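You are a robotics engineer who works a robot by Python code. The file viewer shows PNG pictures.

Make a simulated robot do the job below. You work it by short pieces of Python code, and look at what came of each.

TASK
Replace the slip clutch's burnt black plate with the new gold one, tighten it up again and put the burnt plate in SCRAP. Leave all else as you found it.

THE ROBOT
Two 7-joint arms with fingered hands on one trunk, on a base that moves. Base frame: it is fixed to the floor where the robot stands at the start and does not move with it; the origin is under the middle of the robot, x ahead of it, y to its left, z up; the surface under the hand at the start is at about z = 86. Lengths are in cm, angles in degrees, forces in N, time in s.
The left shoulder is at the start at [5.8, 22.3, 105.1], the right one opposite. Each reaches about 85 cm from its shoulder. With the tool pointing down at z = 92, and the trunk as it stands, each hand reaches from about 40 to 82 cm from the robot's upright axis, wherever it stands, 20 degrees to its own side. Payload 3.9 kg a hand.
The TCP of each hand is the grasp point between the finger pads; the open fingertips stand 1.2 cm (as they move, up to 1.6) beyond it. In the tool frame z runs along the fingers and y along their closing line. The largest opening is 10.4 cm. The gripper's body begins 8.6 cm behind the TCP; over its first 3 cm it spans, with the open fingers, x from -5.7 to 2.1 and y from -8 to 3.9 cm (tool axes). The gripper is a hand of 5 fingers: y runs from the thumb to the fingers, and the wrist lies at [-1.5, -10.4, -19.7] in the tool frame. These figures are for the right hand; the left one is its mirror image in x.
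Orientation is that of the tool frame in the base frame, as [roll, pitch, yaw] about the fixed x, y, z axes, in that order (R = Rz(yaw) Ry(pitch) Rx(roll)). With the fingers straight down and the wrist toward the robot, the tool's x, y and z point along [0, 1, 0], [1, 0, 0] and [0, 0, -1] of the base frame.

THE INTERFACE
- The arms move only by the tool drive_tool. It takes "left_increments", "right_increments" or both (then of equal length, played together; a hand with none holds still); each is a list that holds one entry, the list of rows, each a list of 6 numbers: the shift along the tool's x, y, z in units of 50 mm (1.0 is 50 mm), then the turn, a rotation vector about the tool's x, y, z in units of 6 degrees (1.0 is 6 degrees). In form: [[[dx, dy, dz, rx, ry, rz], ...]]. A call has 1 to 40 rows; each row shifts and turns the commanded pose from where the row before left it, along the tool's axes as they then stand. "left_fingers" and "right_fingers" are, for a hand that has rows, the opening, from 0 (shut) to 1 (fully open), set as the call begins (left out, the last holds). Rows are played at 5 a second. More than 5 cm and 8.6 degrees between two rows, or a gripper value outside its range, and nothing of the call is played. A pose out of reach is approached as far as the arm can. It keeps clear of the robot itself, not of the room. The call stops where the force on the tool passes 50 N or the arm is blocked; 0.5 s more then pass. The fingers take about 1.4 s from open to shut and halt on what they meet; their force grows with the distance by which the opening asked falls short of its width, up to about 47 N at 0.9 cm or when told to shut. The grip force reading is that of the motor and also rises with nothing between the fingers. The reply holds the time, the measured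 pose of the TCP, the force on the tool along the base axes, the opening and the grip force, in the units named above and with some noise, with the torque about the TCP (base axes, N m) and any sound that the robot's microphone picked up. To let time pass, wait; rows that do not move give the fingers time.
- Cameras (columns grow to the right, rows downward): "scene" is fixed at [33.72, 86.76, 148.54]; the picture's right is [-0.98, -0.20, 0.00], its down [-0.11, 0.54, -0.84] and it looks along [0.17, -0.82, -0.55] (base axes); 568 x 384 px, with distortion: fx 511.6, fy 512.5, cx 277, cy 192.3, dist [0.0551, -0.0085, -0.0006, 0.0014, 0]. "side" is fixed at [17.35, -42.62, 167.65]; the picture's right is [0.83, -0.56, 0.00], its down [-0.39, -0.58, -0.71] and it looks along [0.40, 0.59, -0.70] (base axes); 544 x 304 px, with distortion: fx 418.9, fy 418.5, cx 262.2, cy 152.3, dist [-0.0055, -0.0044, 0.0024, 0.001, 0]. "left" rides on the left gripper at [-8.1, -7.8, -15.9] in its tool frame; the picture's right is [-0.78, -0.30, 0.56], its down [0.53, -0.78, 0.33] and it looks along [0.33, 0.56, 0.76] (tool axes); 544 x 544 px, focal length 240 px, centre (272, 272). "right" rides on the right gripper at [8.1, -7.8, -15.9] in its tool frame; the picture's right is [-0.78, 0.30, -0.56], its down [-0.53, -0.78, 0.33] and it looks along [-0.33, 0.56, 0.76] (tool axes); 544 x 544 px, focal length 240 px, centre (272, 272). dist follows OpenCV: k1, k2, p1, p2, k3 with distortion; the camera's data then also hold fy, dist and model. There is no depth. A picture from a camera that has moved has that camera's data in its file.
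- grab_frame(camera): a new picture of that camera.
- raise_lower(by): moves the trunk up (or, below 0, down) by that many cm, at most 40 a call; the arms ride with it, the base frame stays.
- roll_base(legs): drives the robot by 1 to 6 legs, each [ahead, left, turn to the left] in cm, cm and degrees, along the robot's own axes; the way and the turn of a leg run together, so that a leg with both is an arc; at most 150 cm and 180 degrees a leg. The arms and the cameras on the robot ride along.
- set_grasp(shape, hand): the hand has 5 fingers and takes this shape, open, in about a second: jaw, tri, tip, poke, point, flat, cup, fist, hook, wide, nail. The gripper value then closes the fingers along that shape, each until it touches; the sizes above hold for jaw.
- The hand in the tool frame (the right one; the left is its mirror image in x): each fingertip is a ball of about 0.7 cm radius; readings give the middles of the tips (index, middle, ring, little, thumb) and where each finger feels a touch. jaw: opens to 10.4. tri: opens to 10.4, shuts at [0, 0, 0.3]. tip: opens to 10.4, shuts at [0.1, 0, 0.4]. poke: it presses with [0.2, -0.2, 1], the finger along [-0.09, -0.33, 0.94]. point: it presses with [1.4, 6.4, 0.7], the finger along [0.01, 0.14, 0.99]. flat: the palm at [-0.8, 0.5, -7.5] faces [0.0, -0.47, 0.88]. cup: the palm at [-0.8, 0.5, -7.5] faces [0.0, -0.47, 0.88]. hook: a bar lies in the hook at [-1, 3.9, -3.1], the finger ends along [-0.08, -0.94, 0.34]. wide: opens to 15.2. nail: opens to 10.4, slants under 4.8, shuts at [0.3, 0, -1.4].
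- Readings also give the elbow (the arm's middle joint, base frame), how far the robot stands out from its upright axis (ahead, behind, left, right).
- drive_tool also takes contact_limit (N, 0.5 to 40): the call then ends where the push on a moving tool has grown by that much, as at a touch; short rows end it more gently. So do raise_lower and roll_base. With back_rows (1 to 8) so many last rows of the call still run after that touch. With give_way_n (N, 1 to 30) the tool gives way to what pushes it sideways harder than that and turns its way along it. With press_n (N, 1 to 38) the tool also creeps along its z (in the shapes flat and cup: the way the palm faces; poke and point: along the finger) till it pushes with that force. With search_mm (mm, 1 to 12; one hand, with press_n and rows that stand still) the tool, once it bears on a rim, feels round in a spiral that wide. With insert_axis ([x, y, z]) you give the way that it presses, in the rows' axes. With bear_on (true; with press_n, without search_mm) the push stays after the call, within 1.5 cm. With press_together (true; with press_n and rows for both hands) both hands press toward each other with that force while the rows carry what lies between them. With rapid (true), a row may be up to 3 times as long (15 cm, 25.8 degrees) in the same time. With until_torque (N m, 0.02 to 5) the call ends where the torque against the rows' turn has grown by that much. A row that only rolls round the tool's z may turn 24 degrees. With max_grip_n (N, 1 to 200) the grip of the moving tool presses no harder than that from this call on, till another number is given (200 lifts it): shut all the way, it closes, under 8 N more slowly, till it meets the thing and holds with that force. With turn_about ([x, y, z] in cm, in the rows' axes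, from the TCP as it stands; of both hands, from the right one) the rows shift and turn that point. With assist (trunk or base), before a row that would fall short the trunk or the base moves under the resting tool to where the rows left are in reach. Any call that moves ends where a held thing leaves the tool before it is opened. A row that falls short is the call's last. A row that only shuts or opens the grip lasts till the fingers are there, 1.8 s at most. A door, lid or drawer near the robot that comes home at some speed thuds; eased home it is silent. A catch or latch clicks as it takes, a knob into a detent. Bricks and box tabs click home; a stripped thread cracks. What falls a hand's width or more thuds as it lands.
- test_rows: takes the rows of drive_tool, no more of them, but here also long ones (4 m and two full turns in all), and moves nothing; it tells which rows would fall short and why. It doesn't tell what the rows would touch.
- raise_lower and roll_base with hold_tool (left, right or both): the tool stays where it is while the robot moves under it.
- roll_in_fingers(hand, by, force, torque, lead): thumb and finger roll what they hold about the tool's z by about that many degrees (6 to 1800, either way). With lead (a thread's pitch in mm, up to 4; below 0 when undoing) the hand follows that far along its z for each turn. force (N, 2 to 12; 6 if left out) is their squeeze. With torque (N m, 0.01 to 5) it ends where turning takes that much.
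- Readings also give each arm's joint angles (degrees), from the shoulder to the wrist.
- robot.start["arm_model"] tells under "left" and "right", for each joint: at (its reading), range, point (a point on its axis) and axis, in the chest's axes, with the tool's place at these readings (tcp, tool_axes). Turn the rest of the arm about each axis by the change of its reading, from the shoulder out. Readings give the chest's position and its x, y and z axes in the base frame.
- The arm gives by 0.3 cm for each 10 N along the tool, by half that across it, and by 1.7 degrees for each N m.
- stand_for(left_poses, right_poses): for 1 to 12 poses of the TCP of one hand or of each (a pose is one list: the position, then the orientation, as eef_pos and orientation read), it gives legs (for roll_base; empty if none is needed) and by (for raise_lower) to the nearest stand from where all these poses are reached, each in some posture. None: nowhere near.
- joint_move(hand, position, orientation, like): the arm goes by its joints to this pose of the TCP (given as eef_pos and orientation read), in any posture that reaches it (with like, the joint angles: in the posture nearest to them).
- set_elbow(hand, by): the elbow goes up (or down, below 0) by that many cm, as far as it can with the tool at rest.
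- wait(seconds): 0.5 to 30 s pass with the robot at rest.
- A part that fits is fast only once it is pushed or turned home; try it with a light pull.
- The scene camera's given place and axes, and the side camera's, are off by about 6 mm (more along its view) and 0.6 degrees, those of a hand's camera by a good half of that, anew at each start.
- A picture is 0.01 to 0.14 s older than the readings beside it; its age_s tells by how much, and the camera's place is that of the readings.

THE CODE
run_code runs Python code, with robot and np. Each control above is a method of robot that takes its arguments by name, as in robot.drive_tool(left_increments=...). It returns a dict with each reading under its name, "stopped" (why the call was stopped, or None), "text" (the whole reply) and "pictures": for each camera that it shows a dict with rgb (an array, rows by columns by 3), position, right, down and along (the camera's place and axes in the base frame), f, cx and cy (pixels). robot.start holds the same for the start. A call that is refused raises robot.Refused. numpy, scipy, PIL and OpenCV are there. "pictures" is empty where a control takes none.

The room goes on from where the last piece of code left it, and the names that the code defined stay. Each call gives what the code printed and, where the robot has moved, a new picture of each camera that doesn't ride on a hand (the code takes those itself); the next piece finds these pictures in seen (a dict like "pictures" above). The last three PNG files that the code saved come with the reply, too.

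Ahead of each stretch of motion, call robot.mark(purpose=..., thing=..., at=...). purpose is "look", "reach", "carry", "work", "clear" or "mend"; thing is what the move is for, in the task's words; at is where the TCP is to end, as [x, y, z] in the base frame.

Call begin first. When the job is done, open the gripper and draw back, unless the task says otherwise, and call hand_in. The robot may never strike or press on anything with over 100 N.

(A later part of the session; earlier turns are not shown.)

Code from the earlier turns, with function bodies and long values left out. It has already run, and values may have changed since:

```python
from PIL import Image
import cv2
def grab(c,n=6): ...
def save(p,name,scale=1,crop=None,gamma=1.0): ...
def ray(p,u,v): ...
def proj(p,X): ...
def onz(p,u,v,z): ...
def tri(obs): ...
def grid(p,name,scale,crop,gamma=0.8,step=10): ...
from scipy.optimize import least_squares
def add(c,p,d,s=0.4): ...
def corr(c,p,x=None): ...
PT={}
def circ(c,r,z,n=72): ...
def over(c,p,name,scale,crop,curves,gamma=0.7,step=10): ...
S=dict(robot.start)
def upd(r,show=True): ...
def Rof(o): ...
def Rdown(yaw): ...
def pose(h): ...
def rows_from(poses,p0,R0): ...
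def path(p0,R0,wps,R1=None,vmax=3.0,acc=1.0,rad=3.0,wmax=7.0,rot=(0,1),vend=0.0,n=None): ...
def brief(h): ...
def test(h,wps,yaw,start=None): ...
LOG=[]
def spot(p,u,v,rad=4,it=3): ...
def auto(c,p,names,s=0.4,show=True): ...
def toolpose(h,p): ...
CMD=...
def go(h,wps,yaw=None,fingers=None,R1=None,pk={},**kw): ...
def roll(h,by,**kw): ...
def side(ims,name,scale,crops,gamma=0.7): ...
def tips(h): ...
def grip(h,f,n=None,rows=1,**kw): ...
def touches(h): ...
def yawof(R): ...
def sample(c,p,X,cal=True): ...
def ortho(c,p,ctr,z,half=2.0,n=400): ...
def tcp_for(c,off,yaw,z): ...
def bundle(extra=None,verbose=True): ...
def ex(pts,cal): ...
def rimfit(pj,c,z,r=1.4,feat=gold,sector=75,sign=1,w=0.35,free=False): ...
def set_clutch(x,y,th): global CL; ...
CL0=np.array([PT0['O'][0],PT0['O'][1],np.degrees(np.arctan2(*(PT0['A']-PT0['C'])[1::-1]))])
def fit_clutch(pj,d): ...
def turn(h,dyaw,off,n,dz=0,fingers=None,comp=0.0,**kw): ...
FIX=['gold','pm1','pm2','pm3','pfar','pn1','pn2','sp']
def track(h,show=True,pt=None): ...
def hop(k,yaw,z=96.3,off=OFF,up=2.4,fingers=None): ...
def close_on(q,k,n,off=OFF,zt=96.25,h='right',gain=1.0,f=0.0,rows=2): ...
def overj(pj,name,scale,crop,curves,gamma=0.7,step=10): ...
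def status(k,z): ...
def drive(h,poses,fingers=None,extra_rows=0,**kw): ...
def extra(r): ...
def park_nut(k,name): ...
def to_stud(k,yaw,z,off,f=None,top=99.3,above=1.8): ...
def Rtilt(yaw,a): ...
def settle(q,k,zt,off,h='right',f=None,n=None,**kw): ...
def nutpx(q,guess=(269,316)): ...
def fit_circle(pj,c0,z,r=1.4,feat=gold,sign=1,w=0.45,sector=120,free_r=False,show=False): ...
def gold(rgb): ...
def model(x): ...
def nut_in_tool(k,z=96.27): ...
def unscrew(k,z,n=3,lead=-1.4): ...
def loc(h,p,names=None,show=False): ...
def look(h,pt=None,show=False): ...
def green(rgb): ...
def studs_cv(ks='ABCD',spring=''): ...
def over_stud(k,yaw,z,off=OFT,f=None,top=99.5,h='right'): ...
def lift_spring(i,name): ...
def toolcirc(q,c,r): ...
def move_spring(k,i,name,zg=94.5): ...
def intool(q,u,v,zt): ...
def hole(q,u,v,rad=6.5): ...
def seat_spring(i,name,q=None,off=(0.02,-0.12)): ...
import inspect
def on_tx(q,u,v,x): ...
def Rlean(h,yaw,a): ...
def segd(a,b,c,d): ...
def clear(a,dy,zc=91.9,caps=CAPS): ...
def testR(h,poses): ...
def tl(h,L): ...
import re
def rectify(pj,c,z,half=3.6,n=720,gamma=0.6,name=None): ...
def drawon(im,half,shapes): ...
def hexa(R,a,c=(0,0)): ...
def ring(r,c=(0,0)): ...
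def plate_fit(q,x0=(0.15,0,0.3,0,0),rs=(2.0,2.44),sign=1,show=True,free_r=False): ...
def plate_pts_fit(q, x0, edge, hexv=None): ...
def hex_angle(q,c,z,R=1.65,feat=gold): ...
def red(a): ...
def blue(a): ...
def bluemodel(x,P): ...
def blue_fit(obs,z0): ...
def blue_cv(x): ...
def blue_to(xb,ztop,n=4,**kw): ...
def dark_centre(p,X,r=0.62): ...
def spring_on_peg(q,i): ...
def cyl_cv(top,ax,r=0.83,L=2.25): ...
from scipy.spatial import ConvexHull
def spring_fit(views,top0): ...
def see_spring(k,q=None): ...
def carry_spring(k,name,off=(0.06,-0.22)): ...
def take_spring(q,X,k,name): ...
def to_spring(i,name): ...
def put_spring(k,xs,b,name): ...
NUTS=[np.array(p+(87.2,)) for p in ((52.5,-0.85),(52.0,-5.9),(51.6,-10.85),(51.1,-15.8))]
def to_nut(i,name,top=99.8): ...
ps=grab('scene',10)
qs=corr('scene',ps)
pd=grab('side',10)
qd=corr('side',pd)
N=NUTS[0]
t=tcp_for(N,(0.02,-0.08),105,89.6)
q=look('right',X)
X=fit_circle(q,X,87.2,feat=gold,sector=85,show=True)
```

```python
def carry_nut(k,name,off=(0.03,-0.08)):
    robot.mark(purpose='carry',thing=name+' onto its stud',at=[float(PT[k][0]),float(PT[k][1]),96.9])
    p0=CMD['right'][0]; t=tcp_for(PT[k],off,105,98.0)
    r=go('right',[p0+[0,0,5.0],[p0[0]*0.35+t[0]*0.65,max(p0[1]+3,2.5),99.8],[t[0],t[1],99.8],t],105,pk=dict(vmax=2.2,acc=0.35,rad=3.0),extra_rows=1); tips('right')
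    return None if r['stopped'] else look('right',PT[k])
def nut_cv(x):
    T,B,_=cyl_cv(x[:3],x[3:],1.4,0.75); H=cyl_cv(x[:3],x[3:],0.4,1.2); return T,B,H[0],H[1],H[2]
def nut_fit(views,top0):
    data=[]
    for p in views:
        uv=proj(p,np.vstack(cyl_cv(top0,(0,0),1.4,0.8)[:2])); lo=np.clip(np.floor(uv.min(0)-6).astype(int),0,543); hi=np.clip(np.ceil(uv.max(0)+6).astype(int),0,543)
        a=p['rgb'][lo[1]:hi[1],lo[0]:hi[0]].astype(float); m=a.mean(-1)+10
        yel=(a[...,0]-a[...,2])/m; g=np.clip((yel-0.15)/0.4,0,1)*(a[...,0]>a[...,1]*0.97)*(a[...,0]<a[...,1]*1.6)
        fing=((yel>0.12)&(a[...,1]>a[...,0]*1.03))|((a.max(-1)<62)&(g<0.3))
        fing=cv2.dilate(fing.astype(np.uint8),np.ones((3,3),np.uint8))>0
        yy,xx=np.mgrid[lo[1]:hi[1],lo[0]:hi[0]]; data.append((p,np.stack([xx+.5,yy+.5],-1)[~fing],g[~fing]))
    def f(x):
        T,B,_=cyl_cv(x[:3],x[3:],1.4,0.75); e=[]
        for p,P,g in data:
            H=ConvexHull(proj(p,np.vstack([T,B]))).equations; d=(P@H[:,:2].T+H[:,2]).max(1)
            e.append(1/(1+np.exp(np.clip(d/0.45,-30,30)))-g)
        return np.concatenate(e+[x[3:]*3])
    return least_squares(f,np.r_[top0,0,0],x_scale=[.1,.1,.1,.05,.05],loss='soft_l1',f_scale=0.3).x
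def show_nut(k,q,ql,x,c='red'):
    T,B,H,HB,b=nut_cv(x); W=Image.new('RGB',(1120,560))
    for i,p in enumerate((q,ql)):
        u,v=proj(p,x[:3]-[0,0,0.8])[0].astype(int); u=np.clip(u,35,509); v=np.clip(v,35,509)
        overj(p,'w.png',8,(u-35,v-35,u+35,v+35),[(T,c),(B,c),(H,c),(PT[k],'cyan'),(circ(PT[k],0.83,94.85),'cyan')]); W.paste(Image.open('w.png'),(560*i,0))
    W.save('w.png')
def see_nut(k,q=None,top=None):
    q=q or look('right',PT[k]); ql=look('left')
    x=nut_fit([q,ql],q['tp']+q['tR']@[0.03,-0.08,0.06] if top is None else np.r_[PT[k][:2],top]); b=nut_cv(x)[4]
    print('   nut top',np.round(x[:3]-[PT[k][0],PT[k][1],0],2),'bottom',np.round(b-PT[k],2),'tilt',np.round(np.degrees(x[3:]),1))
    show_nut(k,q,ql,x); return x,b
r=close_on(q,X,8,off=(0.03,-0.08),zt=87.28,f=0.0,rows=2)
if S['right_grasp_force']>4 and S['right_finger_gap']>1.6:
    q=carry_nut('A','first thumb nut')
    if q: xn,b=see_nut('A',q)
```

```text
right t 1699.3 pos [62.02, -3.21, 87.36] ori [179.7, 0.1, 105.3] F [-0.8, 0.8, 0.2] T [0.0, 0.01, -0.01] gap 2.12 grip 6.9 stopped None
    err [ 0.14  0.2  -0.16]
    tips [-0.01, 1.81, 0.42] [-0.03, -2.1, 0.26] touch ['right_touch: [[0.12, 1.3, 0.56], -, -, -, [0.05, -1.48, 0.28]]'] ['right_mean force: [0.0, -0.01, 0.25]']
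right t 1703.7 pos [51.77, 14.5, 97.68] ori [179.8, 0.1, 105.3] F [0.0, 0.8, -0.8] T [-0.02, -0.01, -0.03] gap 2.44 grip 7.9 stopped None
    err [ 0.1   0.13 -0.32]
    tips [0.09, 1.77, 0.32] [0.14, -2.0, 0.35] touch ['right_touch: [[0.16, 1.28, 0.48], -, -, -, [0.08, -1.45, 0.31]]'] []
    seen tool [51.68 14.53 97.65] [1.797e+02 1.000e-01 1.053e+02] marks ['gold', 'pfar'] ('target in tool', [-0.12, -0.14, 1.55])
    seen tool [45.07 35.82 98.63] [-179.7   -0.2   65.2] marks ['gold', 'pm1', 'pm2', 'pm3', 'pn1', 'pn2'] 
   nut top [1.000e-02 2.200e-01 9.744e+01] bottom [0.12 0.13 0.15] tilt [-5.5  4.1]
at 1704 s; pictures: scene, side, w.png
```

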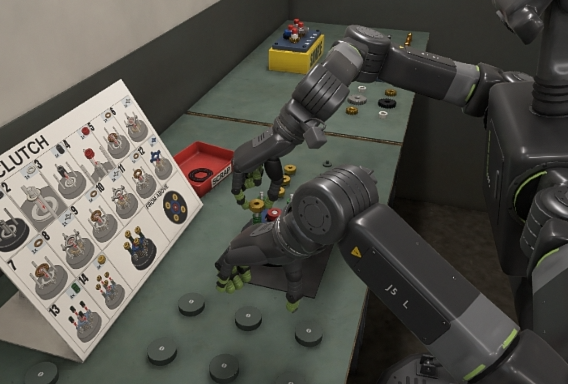

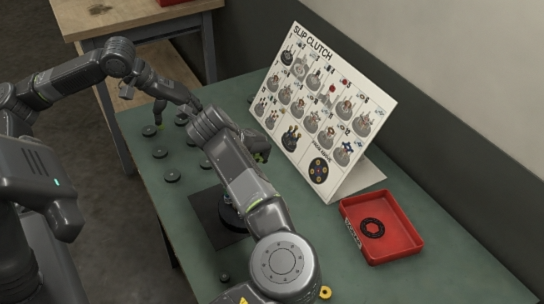

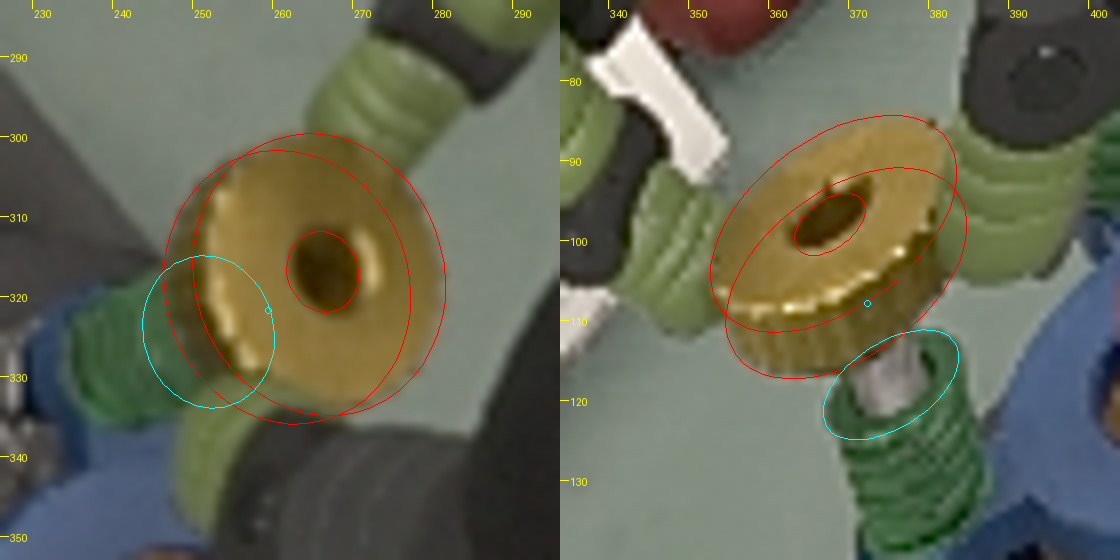

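```python
def nut_fit(views,top0,geo=(1.39,0.8,0.42),free=False):
    data=[]
    for p in views:
        uv=proj(p,np.vstack(cyl_cv(top0,(0,0),1.4,0.8)[:2])); lo=np.clip(np.floor(uv.min(0)-6).astype(int),0,543); hi=np.clip(np.ceil(uv.max(0)+6).astype(int),0,543)
        a=p['rgb'][lo[1]:hi[1],lo[0]:hi[0]].astype(float); m=a.mean(-1)+10
        yel=(a[...,0]-a[...,2])/m; g=np.clip(a[...,0]-a[...,2],0,None); g=np.clip(g/np.percentile(g,85),0,1.1)*(a[...,0]<a[...,1]*1.6)
        fing=((yel>0.12)&(a[...,1]>a[...,0]*1.03))|((a.max(-1)<62)&(yel<0.2))
        fing=cv2.dilate(fing.astype(np.uint8),np.ones((3,3),np.uint8))>0
        yy,xx=np.mgrid[lo[1]:hi[1],lo[0]:hi[0]]; data.append((p,np.stack([xx+.5,yy+.5],-1)[~fing],g[~fing]))
    def soft(p,X,P):
        H=ConvexHull(proj(p,X)).equations; return 1/(1+np.exp(np.clip((P@H[:,:2].T+H[:,2]).max(1)/0.45,-30,30)))
    def f(x):
        r,L,rh=x[5:8] if free else geo
        T,B,_=cyl_cv(x[:3],x[3:5],r,L); H=cyl_cv(x[:3],x[3:5],rh,L)[0]; e=[]
        for p,P,g in data:
            A=np.stack([soft(p,np.vstack([T,B]),P),soft(p,T,P),soft(p,H,P)],1); c=np.linalg.lstsq(A,g,rcond=None)[0]; e.append(A@c-g)
        return np.concatenate(e+[x[3:5]*2])
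    x0=np.r_[top0,0,0,geo][:8 if free else 5]
    return least_squares(f,x0,x_scale=np.array([.1,.1,.1,.05,.05,.05,.05,.05])[:len(x0)],loss='soft_l1',f_scale=0.2).x
q=look('right',PT['A']); ql=look('left')
x=nut_fit([q,ql],q['tp']+q['tR']@[0.03,-0.08,0.06],free=True); print(np.round(x,3))
print(np.round(tri([(q,268,316.6),(ql,368,96.6)])[0],2))
xn,b=see_nut('A',q)
```

```text
seen tool [51.68 14.53 97.65] [1.797e+02 1.000e-01 1.053e+02] marks ['gold', 'pfar'] ('target in tool', [-0.12, -0.14, 1.55])
    seen tool [45.07 35.82 98.63] [-179.7   -0.2   65.2] marks ['gold', 'pm1', 'pm2', 'pm3', 'pn1', 'pn2'] 
[ 5.1546e+01  1.4638e+01  9.7545e+01 -2.0000e-03  7.5000e-02  1.3690e+00
  8.6300e-01  3.7500e-01]
[51.64 14.51 97.5 ]
    seen tool [45.07 35.82 98.63] [-179.7   -0.2   65.2] marks ['gold', 'pm1', 'pm2', 'pm3', 'pn1', 'pn2'] 
   nut top [-4.000e-02  2.600e-01  9.754e+01] bottom [-0.05  0.18  0.24] tilt [0.7 3.8]
at 1704 s; pictures: w.png
```

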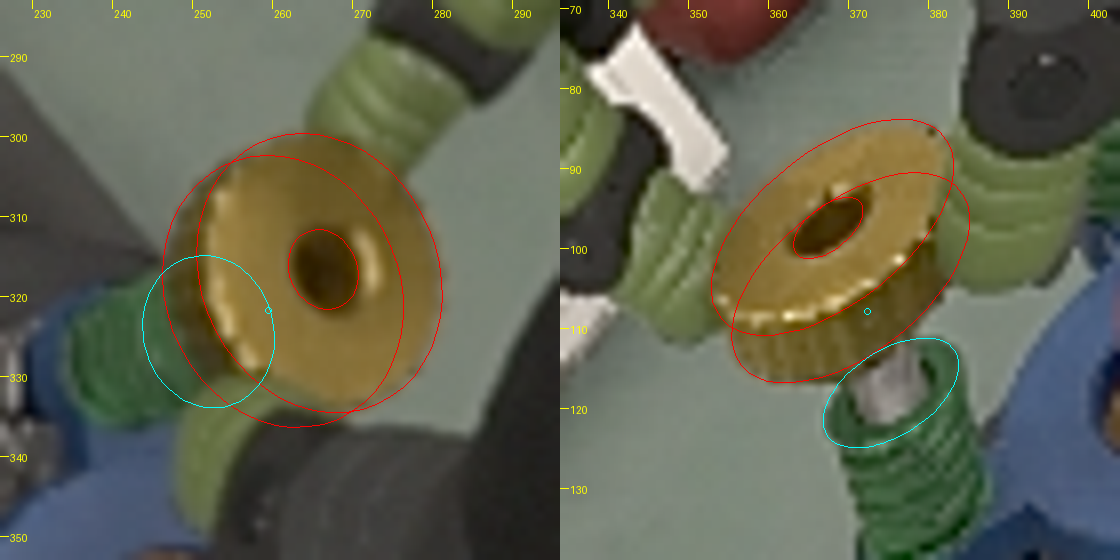

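```python
np.set_printoptions(suppress=True)
def set_nut(k,xn,b,corr=(0,0)):
    p0,R0=CMD['right']; eb=b-PT[k]+[corr[0],corr[1],0]
    w1=p0-[eb[0],eb[1],max(eb[2]-0.2,0.05)]; w2=np.r_[w1[:2],p0[2]-(xn[2]-96.8)-0.35]
    r=drive('right',path(p0,R0,[w1],n=3,vmax=0.3,acc=0.3)+path(w1,R0,[w2],vmax=0.13,acc=0.1,vend=0.1),contact_limit=3); tips('right')
    return see_nut(k)
xn,b=set_nut('A',xn,b,(0.05,-0.04))
```

```text
right t 1706.3 pos [51.73, 14.23, 96.78] ori [179.7, -0.1, 105.2] F [1.7, -1.1, 0.7] T [0.03, 0.03, -0.03] gap 2.45 grip 8.0 stopped None
    err [ 0.06  0.   -0.13]
    tips [0.07, 1.81, 0.38] [0.14, -2.0, 0.35] touch ['right_touch: [[0.14, 1.31, 0.35], -, -, -, [-0.02, -1.46, 0.25]]'] []
    seen tool [51.62 14.27 96.78] [179.6   0.  105.3] marks ['gold', 'pfar'] ('target in tool', [0.12, -0.01, 0.68])
    seen tool [45.08 35.81 98.64] [-179.7   -0.2   65.1] marks ['gold', 'pm1', 'pm2', 'pm3', 'pn1', 'pn2'] 
   nut top [ 0.01 -0.04 96.67] bottom [-0.02 -0.12 -0.63] tilt [1.3 3.8]
at 1706 s; pictures: scene, side, w.png
```

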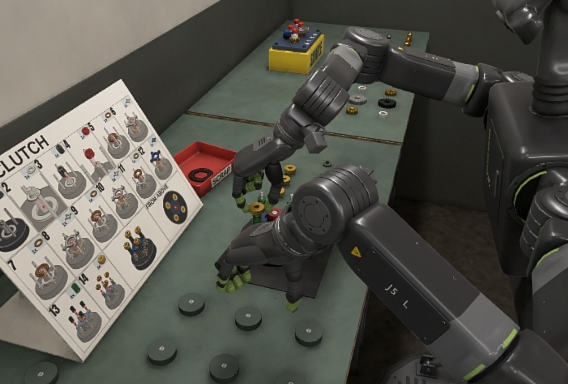

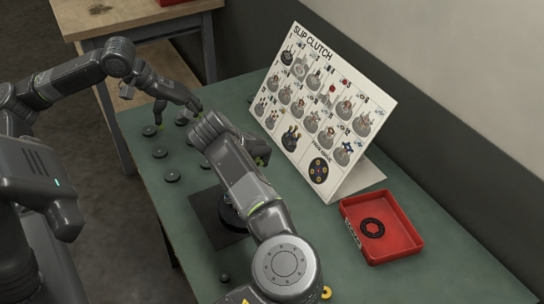

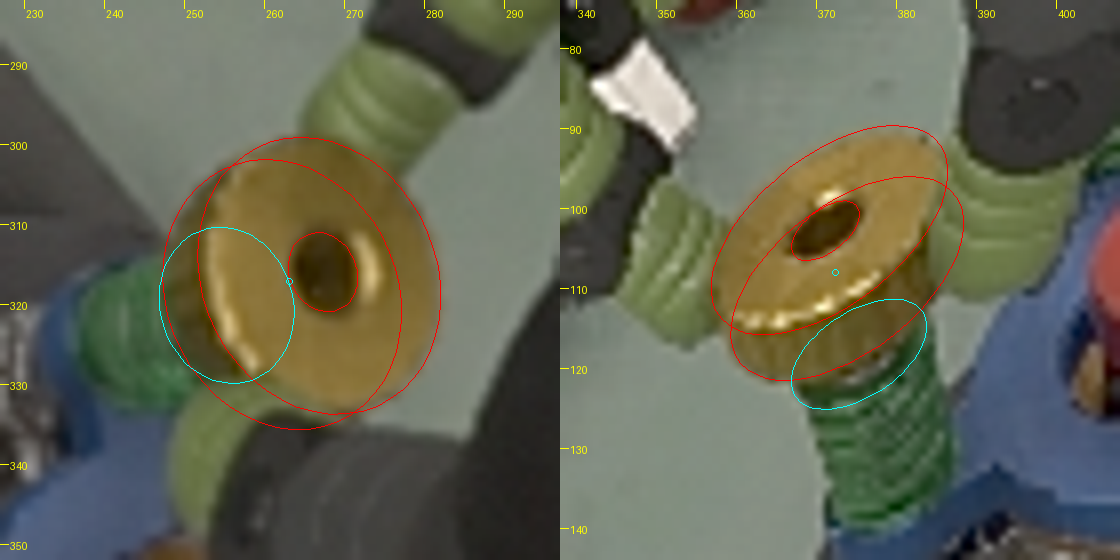

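```python
robot.mark(purpose='work',thing='first thumb nut, run down its stud',at=[float(PT['A'][0]),float(PT['A'][1]),96.3])
p0,R0=CMD['right']
r=drive('right',[(p0+[-0.03,0.06,0],R0)],None,extra_rows=3,press_n=2.5); tips('right')
CMD['right']=(np.r_[p0[:2]+[-0.03,0.06],S['right_eef_pos'][2]],R0)
xn,b=see_nut('A')
r=roll('right',1800,lead=1.4)
xn,b=see_nut('A',top=xn[2]-0.12)
```

```text
right t 1707.3 pos [51.7, 14.26, 96.74] ori [179.7, -0.1, 105.2] F [1.9, -1.3, 3.2] T [0.04, 0.02, -0.05] gap 2.45 grip 8.1 stopped None
    tips [0.07, 1.81, 0.38] [0.11, -1.87, 0.27] touch ['right_touch: [[0.08, 1.46, 0.42], -, -, -, [0.06, -1.45, 0.26]]'] ['right_mean force: [1.89, -1.4, 2.47]']
    seen tool [51.63 14.29 96.7 ] [179.7   0.  105.2] marks ['gold', 'pfar'] ('target in tool', [0.09, -0.02, 0.6])
    seen tool [45.08 35.82 98.6 ] [-179.7   -0.2   65.2] marks ['gold', 'pm1', 'pm2', 'pm3', 'pn1', 'pn2'] 
   nut top [ 0.07 -0.05 96.6 ] bottom [ 0.06 -0.11 -0.69] tilt [0.4 2.9]
right t 1796.0 pos [51.6, 14.23, 96.01] ori [179.7, 0.0, 65.0] F [-0.5, 0.6, -0.1] T [-0.02, 0.02, -0.03] gap 3.47 grip 0.1 stopped None
    ['fingers rolled: 1465.0', 'strokes: 33']
    tips [0.03, 2.51, 0.4] [-0.07, -2.62, 0.26]
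    seen tool [51.56 14.54 96.  ] [179.8   0.   65. ] marks [] ('target in tool', [-0.13, 0.09, -0.1])
    seen tool [45.07 35.82 98.63] [-179.7   -0.2   65.2] marks ['gold', 'pm1', 'pm2', 'pm3', 'pn1', 'pn2'] 
   nut top [ 0.    0.2  96.11] bottom [-0.02  0.14 -1.18] tilt [1.  2.5]
at 1796 s; pictures: scene, side, w.png
```

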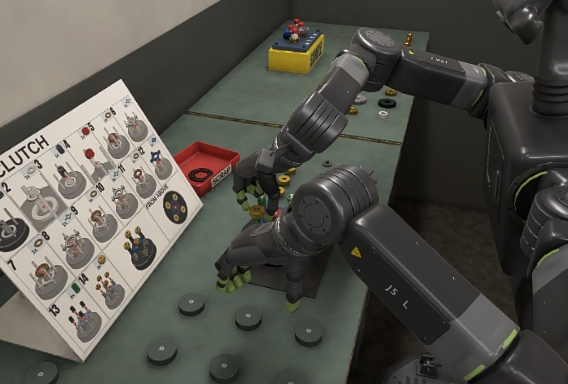

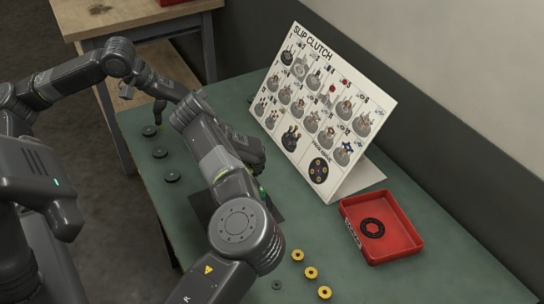

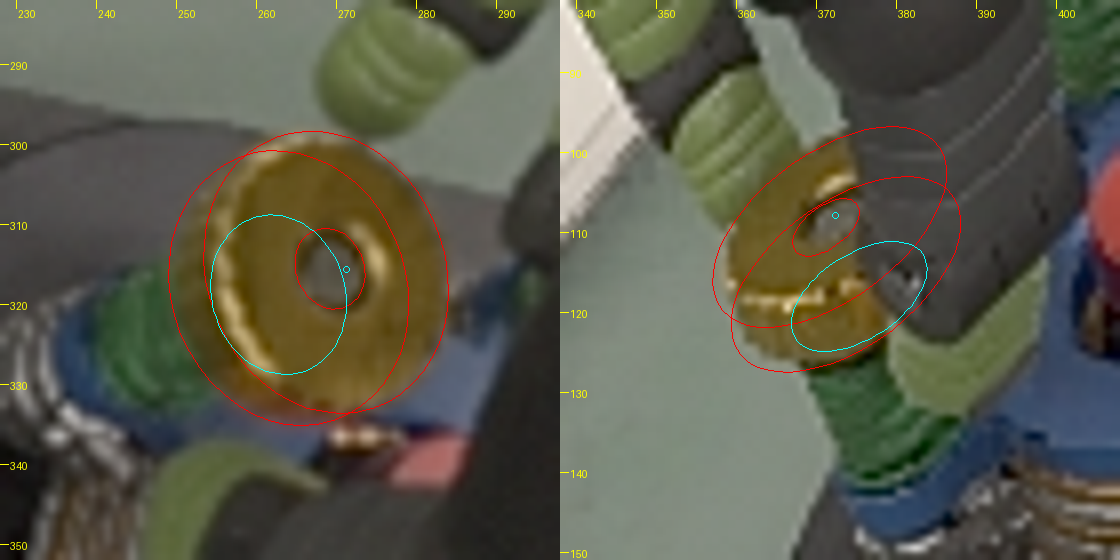

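```python
print([l for l in r['text'].split('\n') if not l.startswith(('left_','chest','robot','stands','trunk'))])
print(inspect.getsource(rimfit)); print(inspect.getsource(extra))
ql=look('left'); q=look('right',PT['A'])
print(rimfit(ql,PT['A'],96.25))
pl=grab('left',6); ql['rgb']=pl['rgb']
overj(ql,'l.png',7,(340,40,500,170),[(circ(PT['A'],1.39,96.25),'red'),(circ(PT['A'],1.39,95.45),'red')]+[(PT[k],'cyan') for k in 'ABCDO'])
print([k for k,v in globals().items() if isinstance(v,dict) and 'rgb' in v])
```

```text
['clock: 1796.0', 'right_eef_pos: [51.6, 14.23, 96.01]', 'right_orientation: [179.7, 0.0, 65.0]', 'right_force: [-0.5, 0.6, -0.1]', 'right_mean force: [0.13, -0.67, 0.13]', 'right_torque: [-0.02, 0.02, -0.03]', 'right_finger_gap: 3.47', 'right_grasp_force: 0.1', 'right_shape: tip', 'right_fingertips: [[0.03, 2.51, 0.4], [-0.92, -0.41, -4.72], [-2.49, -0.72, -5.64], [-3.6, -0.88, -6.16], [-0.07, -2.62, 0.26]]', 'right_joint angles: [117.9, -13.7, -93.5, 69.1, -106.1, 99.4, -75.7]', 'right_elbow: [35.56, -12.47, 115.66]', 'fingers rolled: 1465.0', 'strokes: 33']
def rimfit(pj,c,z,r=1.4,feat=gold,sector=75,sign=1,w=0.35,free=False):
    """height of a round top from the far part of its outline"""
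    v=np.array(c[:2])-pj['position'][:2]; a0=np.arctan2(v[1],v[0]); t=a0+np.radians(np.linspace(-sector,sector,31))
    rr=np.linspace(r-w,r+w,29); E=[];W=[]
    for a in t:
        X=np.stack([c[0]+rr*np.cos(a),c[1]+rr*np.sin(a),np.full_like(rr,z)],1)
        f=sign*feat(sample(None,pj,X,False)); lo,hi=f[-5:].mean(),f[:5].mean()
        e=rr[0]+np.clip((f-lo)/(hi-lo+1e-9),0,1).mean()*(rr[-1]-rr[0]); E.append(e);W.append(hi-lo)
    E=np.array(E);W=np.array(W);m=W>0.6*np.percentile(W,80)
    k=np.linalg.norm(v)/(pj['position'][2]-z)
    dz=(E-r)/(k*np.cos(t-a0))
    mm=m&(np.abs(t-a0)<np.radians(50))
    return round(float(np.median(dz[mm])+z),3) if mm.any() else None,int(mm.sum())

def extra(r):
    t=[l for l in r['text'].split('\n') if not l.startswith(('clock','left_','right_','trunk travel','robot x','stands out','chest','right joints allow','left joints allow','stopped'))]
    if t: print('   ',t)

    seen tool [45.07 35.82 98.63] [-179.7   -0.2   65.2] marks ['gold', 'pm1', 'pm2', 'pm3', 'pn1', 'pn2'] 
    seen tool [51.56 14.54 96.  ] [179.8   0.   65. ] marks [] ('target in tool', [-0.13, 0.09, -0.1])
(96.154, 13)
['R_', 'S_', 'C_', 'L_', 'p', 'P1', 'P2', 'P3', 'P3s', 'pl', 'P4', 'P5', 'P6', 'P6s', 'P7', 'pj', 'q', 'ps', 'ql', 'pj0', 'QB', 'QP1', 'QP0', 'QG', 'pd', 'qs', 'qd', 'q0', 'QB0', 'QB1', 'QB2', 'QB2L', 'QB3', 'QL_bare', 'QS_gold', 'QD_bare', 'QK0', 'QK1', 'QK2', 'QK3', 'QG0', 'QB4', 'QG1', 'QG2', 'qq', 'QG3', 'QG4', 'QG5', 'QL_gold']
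at 1796 s; pictures: l.png
```

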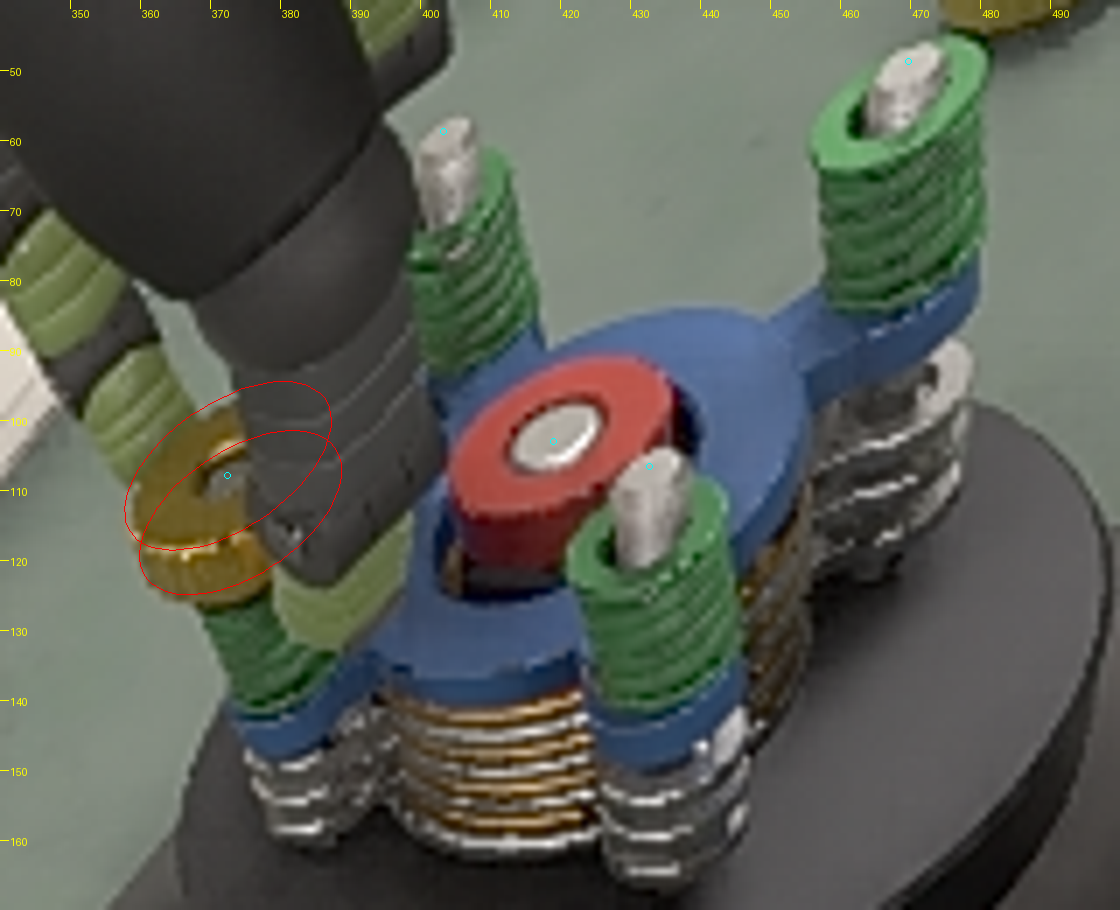

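```python
for t in LOG:
    if 'fingers rolled' in t: print(re.findall(r'clock: (.*)',t),re.findall(r'fingers rolled: (.*)',t),re.findall(r'strokes: (.*)',t),re.findall(r'right_eef_pos: (.*)',t),re.findall(r'right_orientation: (.*)',t),re.findall(r'stopped.*',t))
def edge_z(p,k,r,u,v):
    # height at which the near point of a circle round stud k shows in row v
    c=PT[k][:2]; best=None
    for z in np.arange(90,97.5,0.01):
        uv=proj(p,circ(c,r,z,180)); e=abs(uv[:,1].max()-v)
        if best is None or e<best[0]: best=(e,z)
    return round(best[1],2)
print('ear A bottom',edge_z(ql,'A',0.85,0,148.3),'ear D bottom',edge_z(ql,'D',0.85,0,150.0),'spring C top',edge_z(ql,'C',0.83,0,64.0),'spring D top',edge_z(ql,'D',0.83,0,125),'nut A top',edge_z(ql,'A',1.37,0,119),'knurl bottom',edge_z(ql,'A',1.39,0,126.3))
overj(ql,'l.png',12,(350,90,440,170),[(circ(PT['A'],0.85,91.85),'red'),(circ(PT['D'],0.85,91.85),'red'),(circ(PT['D'],0.83,94.85),'red')],gamma=0.6)
```

```text
['77.0'] ['-360.0'] ['7'] ['[44.04, 10.73, 96.26]'] ['[179.4, -0.2, 106.2]'] []
['232.8'] ['-360.0'] ['6'] ['[50.37, 9.73, 96.19]'] ['[179.9, 0.1, 107.9]'] []
['298.6'] ['-380.0'] ['6'] ['[50.6, 9.73, 96.46]'] ['[-178.9, 0.4, 128.1]'] []
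['364.6'] ['-360.0'] ['6'] ['[50.42, 9.71, 96.41]'] ['[-179.2, 0.7, 128.1]'] []
['428.4'] ['-360.0'] ['6'] ['[50.35, 9.72, 97.09]'] ['[-179.5, 0.4, 128.1]'] ['stopped: it has come off its thread and is still held']
['502.8'] ['-370.0'] ['6'] ['[44.86, 8.99, 96.12]'] ['[-179.2, 0.5, 139.9]'] []
['565.5'] ['-360.0'] ['6'] ['[44.73, 8.94, 96.4]'] ['[-179.5, 0.7, 139.5]'] []
['630.2'] ['-360.0'] ['6'] ['[44.9, 9.09, 96.61]'] ['[-179.1, 0.6, 138.6]'] []
['698.0'] ['-360.0'] ['6'] ['[44.97, 8.97, 96.64]'] ['[-179.6, 0.5, 138.4]'] []
['719.4'] ['-120.0'] ['2'] ['[45.01, 9.03, 97.25]'] ['[-179.8, 1.1, 138.7]'] ['stopped: it has come off its thread and is still held']
['765.3'] ['-121.0'] ['3'] ['[47.87, 15.9, 97.01]'] ['[179.9, -1.3, 143.3]'] ['stopped: it has come off its thread and is still held']
['908.9'] ['-370.0'] ['6'] ['[46.02, 13.92, 96.2]'] ['[-179.1, 0.4, 135.5]'] []
['973.7'] ['-360.0'] ['6'] ['[46.03, 13.9, 96.39]'] ['[-178.7, 0.4, 135.5]'] []
['1038.4'] ['-360.0'] ['6'] ['[46.03, 13.92, 96.43]'] ['[-179.0, 0.6, 135.1]'] []
['1090.8'] ['-300.0'] ['5'] ['[46.19, 13.97, 96.91]'] ['[-179.0, 0.6, 135.1]'] ['stopped: it has come off its thread and is still held']
['1168.3'] ['-360.0'] ['6'] ['[51.72, 14.21, 96.35]'] ['[-179.6, 0.1, 132.7]'] []
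['1233.7'] ['-360.0'] ['6'] ['[51.79, 14.39, 96.64]'] ['[179.8, 0.4, 132.6]'] []
['1298.7'] ['-360.0'] ['6'] ['[51.63, 14.49, 96.73]'] ['[179.2, 0.4, 132.5]'] []
['1368.6'] ['-420.0'] ['7'] ['[51.79, 14.35, 96.82]'] ['[179.9, 1.0, 132.2]'] []
['1389.9'] ['-120.0'] ['2'] ['[51.72, 14.31, 97.62]'] ['[180.0, 1.1, 132.1]'] ['stopped: it has come off its thread and is still held']
['1796.0'] ['1465.0'] ['33'] ['[51.6, 14.23, 96.01]'] ['[179.7, 0.0, 65.0]'] []
ear A bottom 91.49 ear D bottom 91.98 spring C top 95.54 spring D top 95.04 nut A top 96.18 knurl bottom 95.28
at 1796 s; pictures: l.png
```

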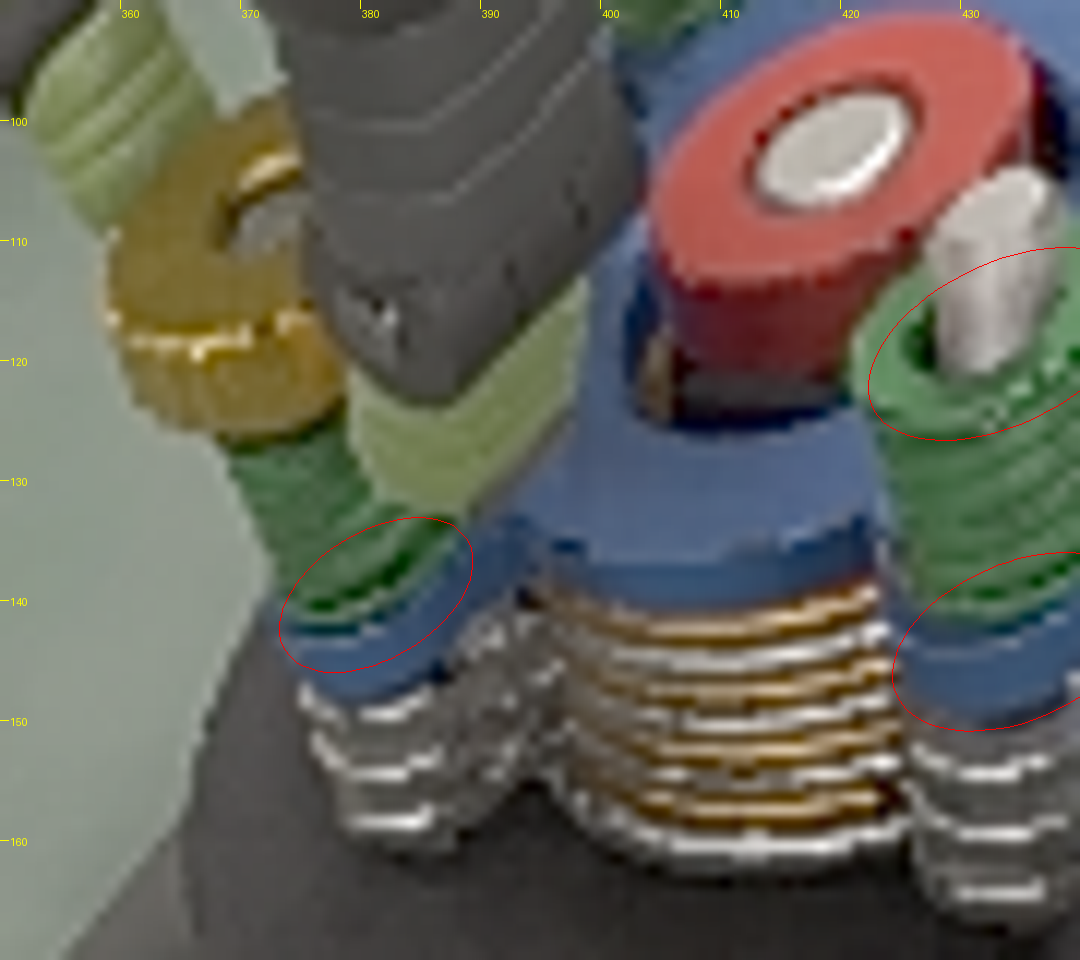

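```python
robot.mark(purpose='mend',thing='first thumb nut, backed off till the blue plate lies flat',at=[float(PT['A'][0]),float(PT['A'][1]),96.1])
CMD['right']=(pose('right')[0],Rdown(65))
q=look('right'); X=fit_circle(q,PT['A'],96.2,feat=gold,sector=85,show=True); e=q['tR'].T@(X-q['tp']); print('nut in tool',np.round(e,2))
r=close_on(q,X,8,off=(0.0,-0.06),zt=96.15,f=0.0,rows=2)
r=turn('right',40,(0.0,-0.06),5); 
ql=look('left'); overj(ql,'l.png',6,(340,30,500,170),[(PT[k],'cyan') for k in 'ABCDO'])
q=look('right',PT['A']); X=fit_circle(q,PT['A'],96.2,feat=gold,sector=85,show=True); e=q['tR'].T@(X-q['tp']); print('nut in tool',np.round(e,2))
```

```text
seen tool [51.56 14.54 96.  ] [179.8   0.   65. ] marks [] 
   circle [51.52 14.61] n 33 rms 0.022 dr 0.0
nut in tool [ 0.04 -0.07 -0.2 ]
right t 1797.1 pos [51.53, 14.35, 96.18] ori [179.8, 0.0, 65.0] F [1.0, -0.6, -0.3] T [-0.01, 0.03, 0.01] gap 2.03 grip 8.4 stopped None
    err [-0.08  0.08  0.02]
    tips [-0.07, 1.87, 0.4] [0.0, -1.94, 0.34] touch ['right_touch: [[0.03, 1.39, 0.47], -, -, -, [0.11, -1.27, 0.28]]'] ['right_mean force: [0.76, 0.11, 0.17]']
right t 1798.6 pos [51.72, 14.54, 96.34] ori [179.8, 0.3, 105.0] F [-0.4, -1.7, -1.1] T [-0.02, 0.03, -0.03] gap 2.02 grip 8.3 stopped None
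    err [0.11 0.22 0.18]
    tips [0.05, 1.79, 0.45] [0.06, -2.02, 0.24] touch ['right_touch: [[-0.05, 1.33, 0.43], -, -, -, [0.1, -1.42, 0.27]]'] []
    seen tool [45.07 35.79 98.65] [-179.7   -0.2   65.2] marks ['gold', 'pm1', 'pm2', 'pm3', 'pn1', 'pn2'] 
    seen tool [51.62 14.5  96.17] [179.7   0.3 105. ] marks ['gold', 'pm1', 'pfar'] ('target in tool', [-0.11, -0.06, 0.07])
   circle [51.54 14.45] n 41 rms 0.011 dr 0.0
nut in tool [-0.03 -0.09 -0.03]
at 1799 s; pictures: scene, side, l.png
```

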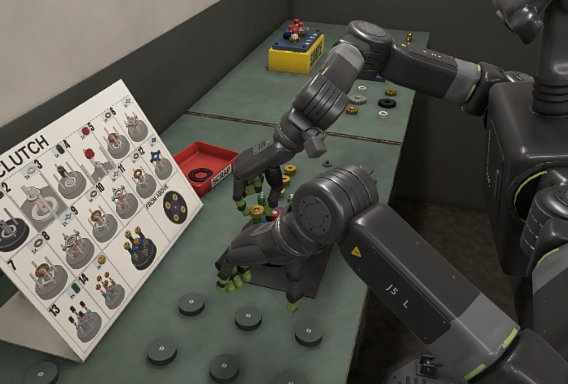

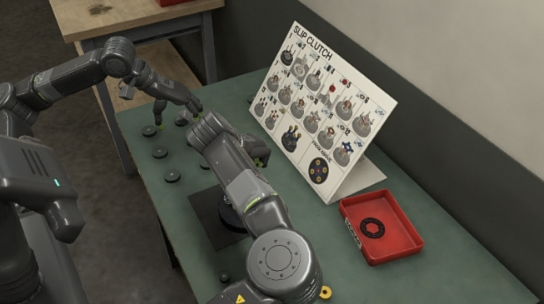

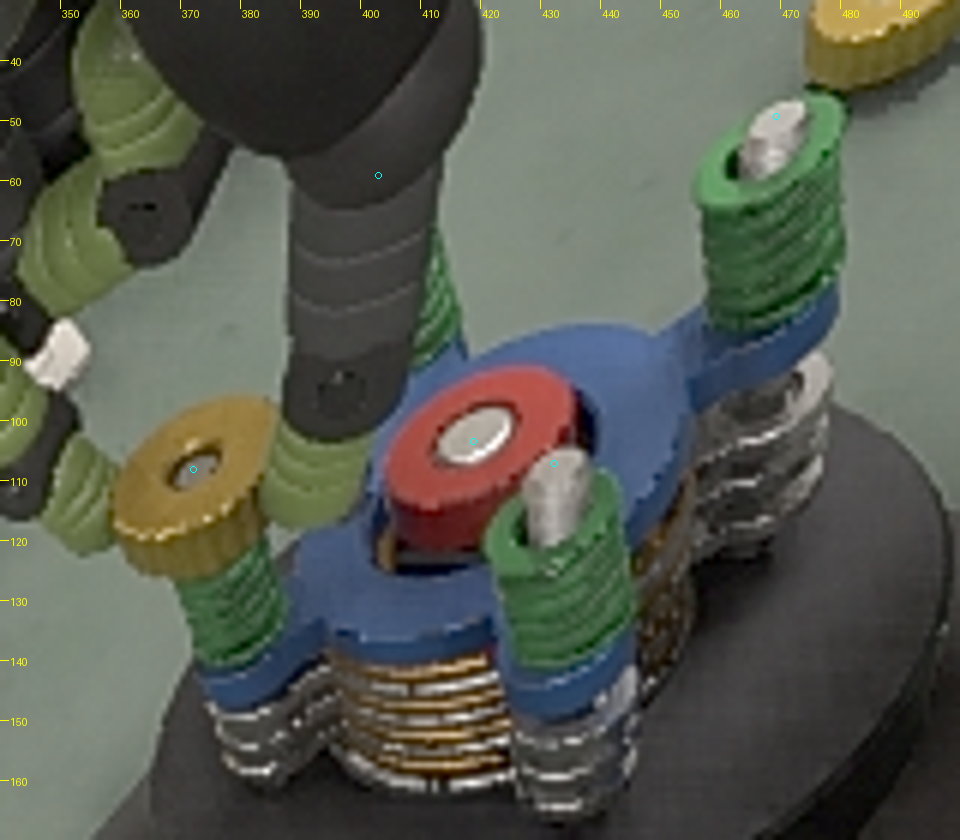

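```python
r=roll('right',-360)
ql=look('left'); overj(ql,'l.png',6,(340,30,500,170),[(PT[k],'cyan') for k in 'ABCDO']+[(circ(PT['C'],0.83,94.9),'red'),(circ(PT['A'],1.39,96.3),'red')])
print(rimfit(ql,PT['A'],96.25))
```

```text
right t 1822.9 pos [51.64, 14.45, 96.29] ori [179.8, 0.2, 105.0] F [-0.8, -0.1, 1.1] T [0.02, -0.03, -0.02] gap 2.98 grip 0.0 stopped None
    ['fingers rolled: -358.0', 'strokes: 12']
    tips [0.11, 2.2, 0.42] [-0.12, -2.38, 0.3]
    seen tool [45.07 35.82 98.63] [-179.7   -0.2   65.2] marks ['gold', 'pm1', 'pm2', 'pm3', 'pn1', 'pn2'] 
(96.272, 20)
at 1823 s; pictures: scene, side, l.png
```

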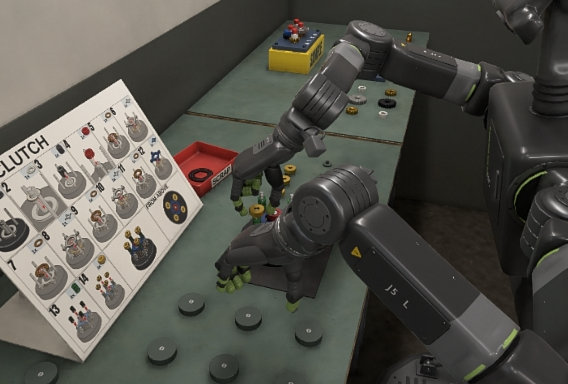

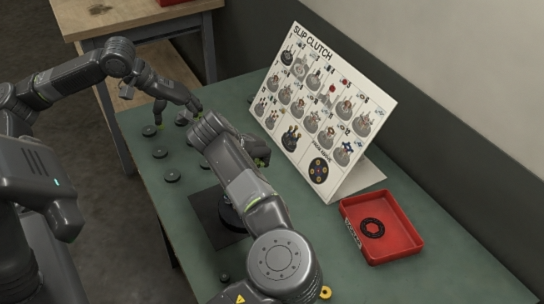

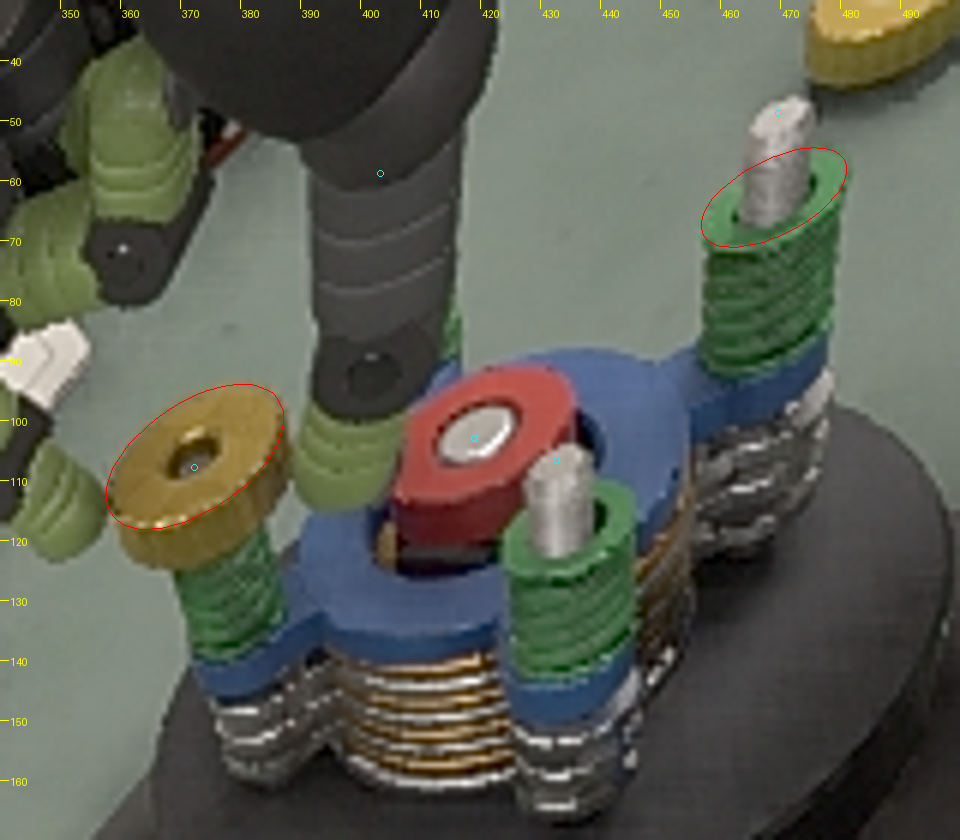

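```python
CLnow=CL.copy(); QL_A=ql
set_clutch(*CL0)
W=Image.new('RGB',(1200,800))
for i,(n,h) in enumerate((('L_','left'),('P1','right'),('P2','right'),('P3','right'),('P4','right'),('P5','right'))):
    p=globals()[n]
    try:
        pj,tp,tR=loc(h,p,FIX); pj['rgb']=p['rgb']
        print(n,np.round(pj['position'],1),list(pj['marks']),[(k,rimfit(pj,PT[k],96.25)) for k in 'ABCD'])
        u,v=proj(pj,PT['O'])[0].astype(int); u=np.clip(u,66,478); v=np.clip(v,66,478)
        overj(pj,'w.png',3,(u-66,v-66,u+66,v+66),[(circ(PT[k],1.39,96.25),'red') for k in 'ABCD'],step=50); W.paste(Image.open('w.png'),(400*(i%3),400*(i//3)))
    except Exception as e: print(n,e)
W.save('w.png')
set_clutch(*CLnow)
```

```text
L_ [ 33.9  28.7 126.3] ['gold', 'pm1', 'pm2', 'pm3', 'pfar', 'pn1', 'pn2'] [('A', (96.269, 19)), ('B', (96.272, 20)), ('C', (95.972, 9)), ('D', (96.565, 2))]
P1 [ 35.5  16.6 116.1] ['gold', 'pm1', 'pfar'] [('A', (96.263, 19)), ('B', (96.222, 7)), ('C', (96.286, 20)), ('D', (96.322, 8))]
P2 [ 35.3  16.8 111.6] ['gold', 'pm1', 'pfar'] [('A', (96.239, 19)), ('B', (96.13, 4)), ('C', (96.165, 19)), ('D', (96.298, 12))]
P3 [ 34.3  16.1 112. ] ['gold', 'pm1', 'pfar'] [('A', (96.253, 19)), ('B', (96.392, 5)), ('C', (96.193, 18)), ('D', (96.385, 10))]
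P4 [ 35.5  16.7 111.8] ['gold', 'pm1', 'pfar'] [('A', (96.25, 19)), ('B', (96.235, 9)), ('C', (96.21, 18)), ('D', (96.324, 11))]
P5 [ 34.2  14.4 111.8] ['gold', 'pm1', 'pm2', 'pm3', 'pfar'] [('A', (96.257, 20)), ('B', (96.134, 11)), ('C', (96.242, 20)), ('D', (96.423, 6))]
at 1823 s; pictures: w.png
```

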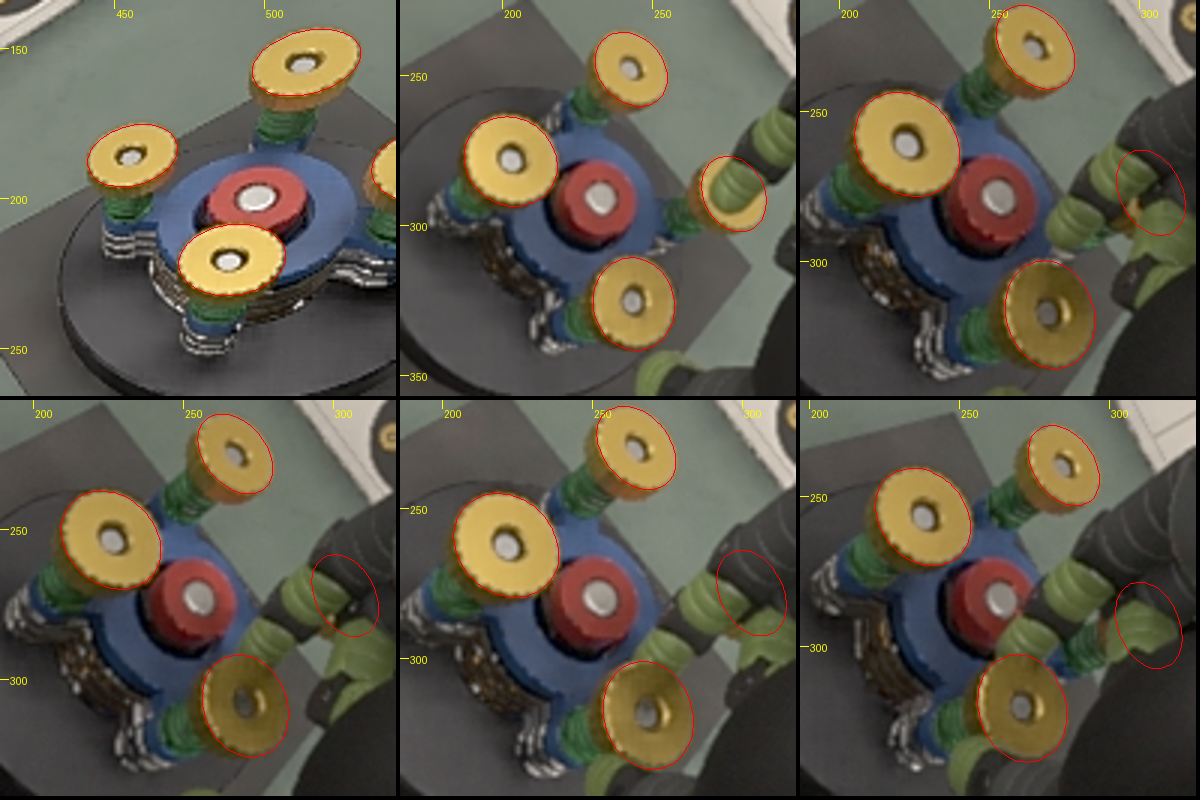

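```python
CMD['right']=(pose('right')[0],Rdown(105))
pd=grab('side',4); qd=corr('side',pd); ps=grab('scene',4); qs=corr('scene',ps)
print([np.round(fit_circle(qs,N,87.2,feat=gold,sector=100)[:2],2) for N in NUTS[1:]])
robot.mark(purpose='clear',thing='first thumb nut on its stud',at=[51.6,14.4,99.8])
q,X=to_nut(1,'second thumb nut',top=100.3)
```

```text
[array([51.44, -5.51]), array([ 51.23, -10.69]), array([ 51.04, -15.97])]
right t 1826.9 pos [52.06, -6.08, 89.5] ori [179.9, 0.2, 104.9] F [0.4, -0.2, -0.7] T [-0.06, 0.05, 0.02] gap 4.13 grip 0.0 stopped None
    err [-0.02 -0.18 -0.1 ]
    seen tool [52.08 -6.1  89.4 ] [179.8   0.1 104.8] marks [] ('target in tool', [0.22, -0.03, 2.2])
   circle [51.83 -5.98] n 41 rms 0.006 dr 0.0
at 1827 s; pictures: scene, side, r.png
```

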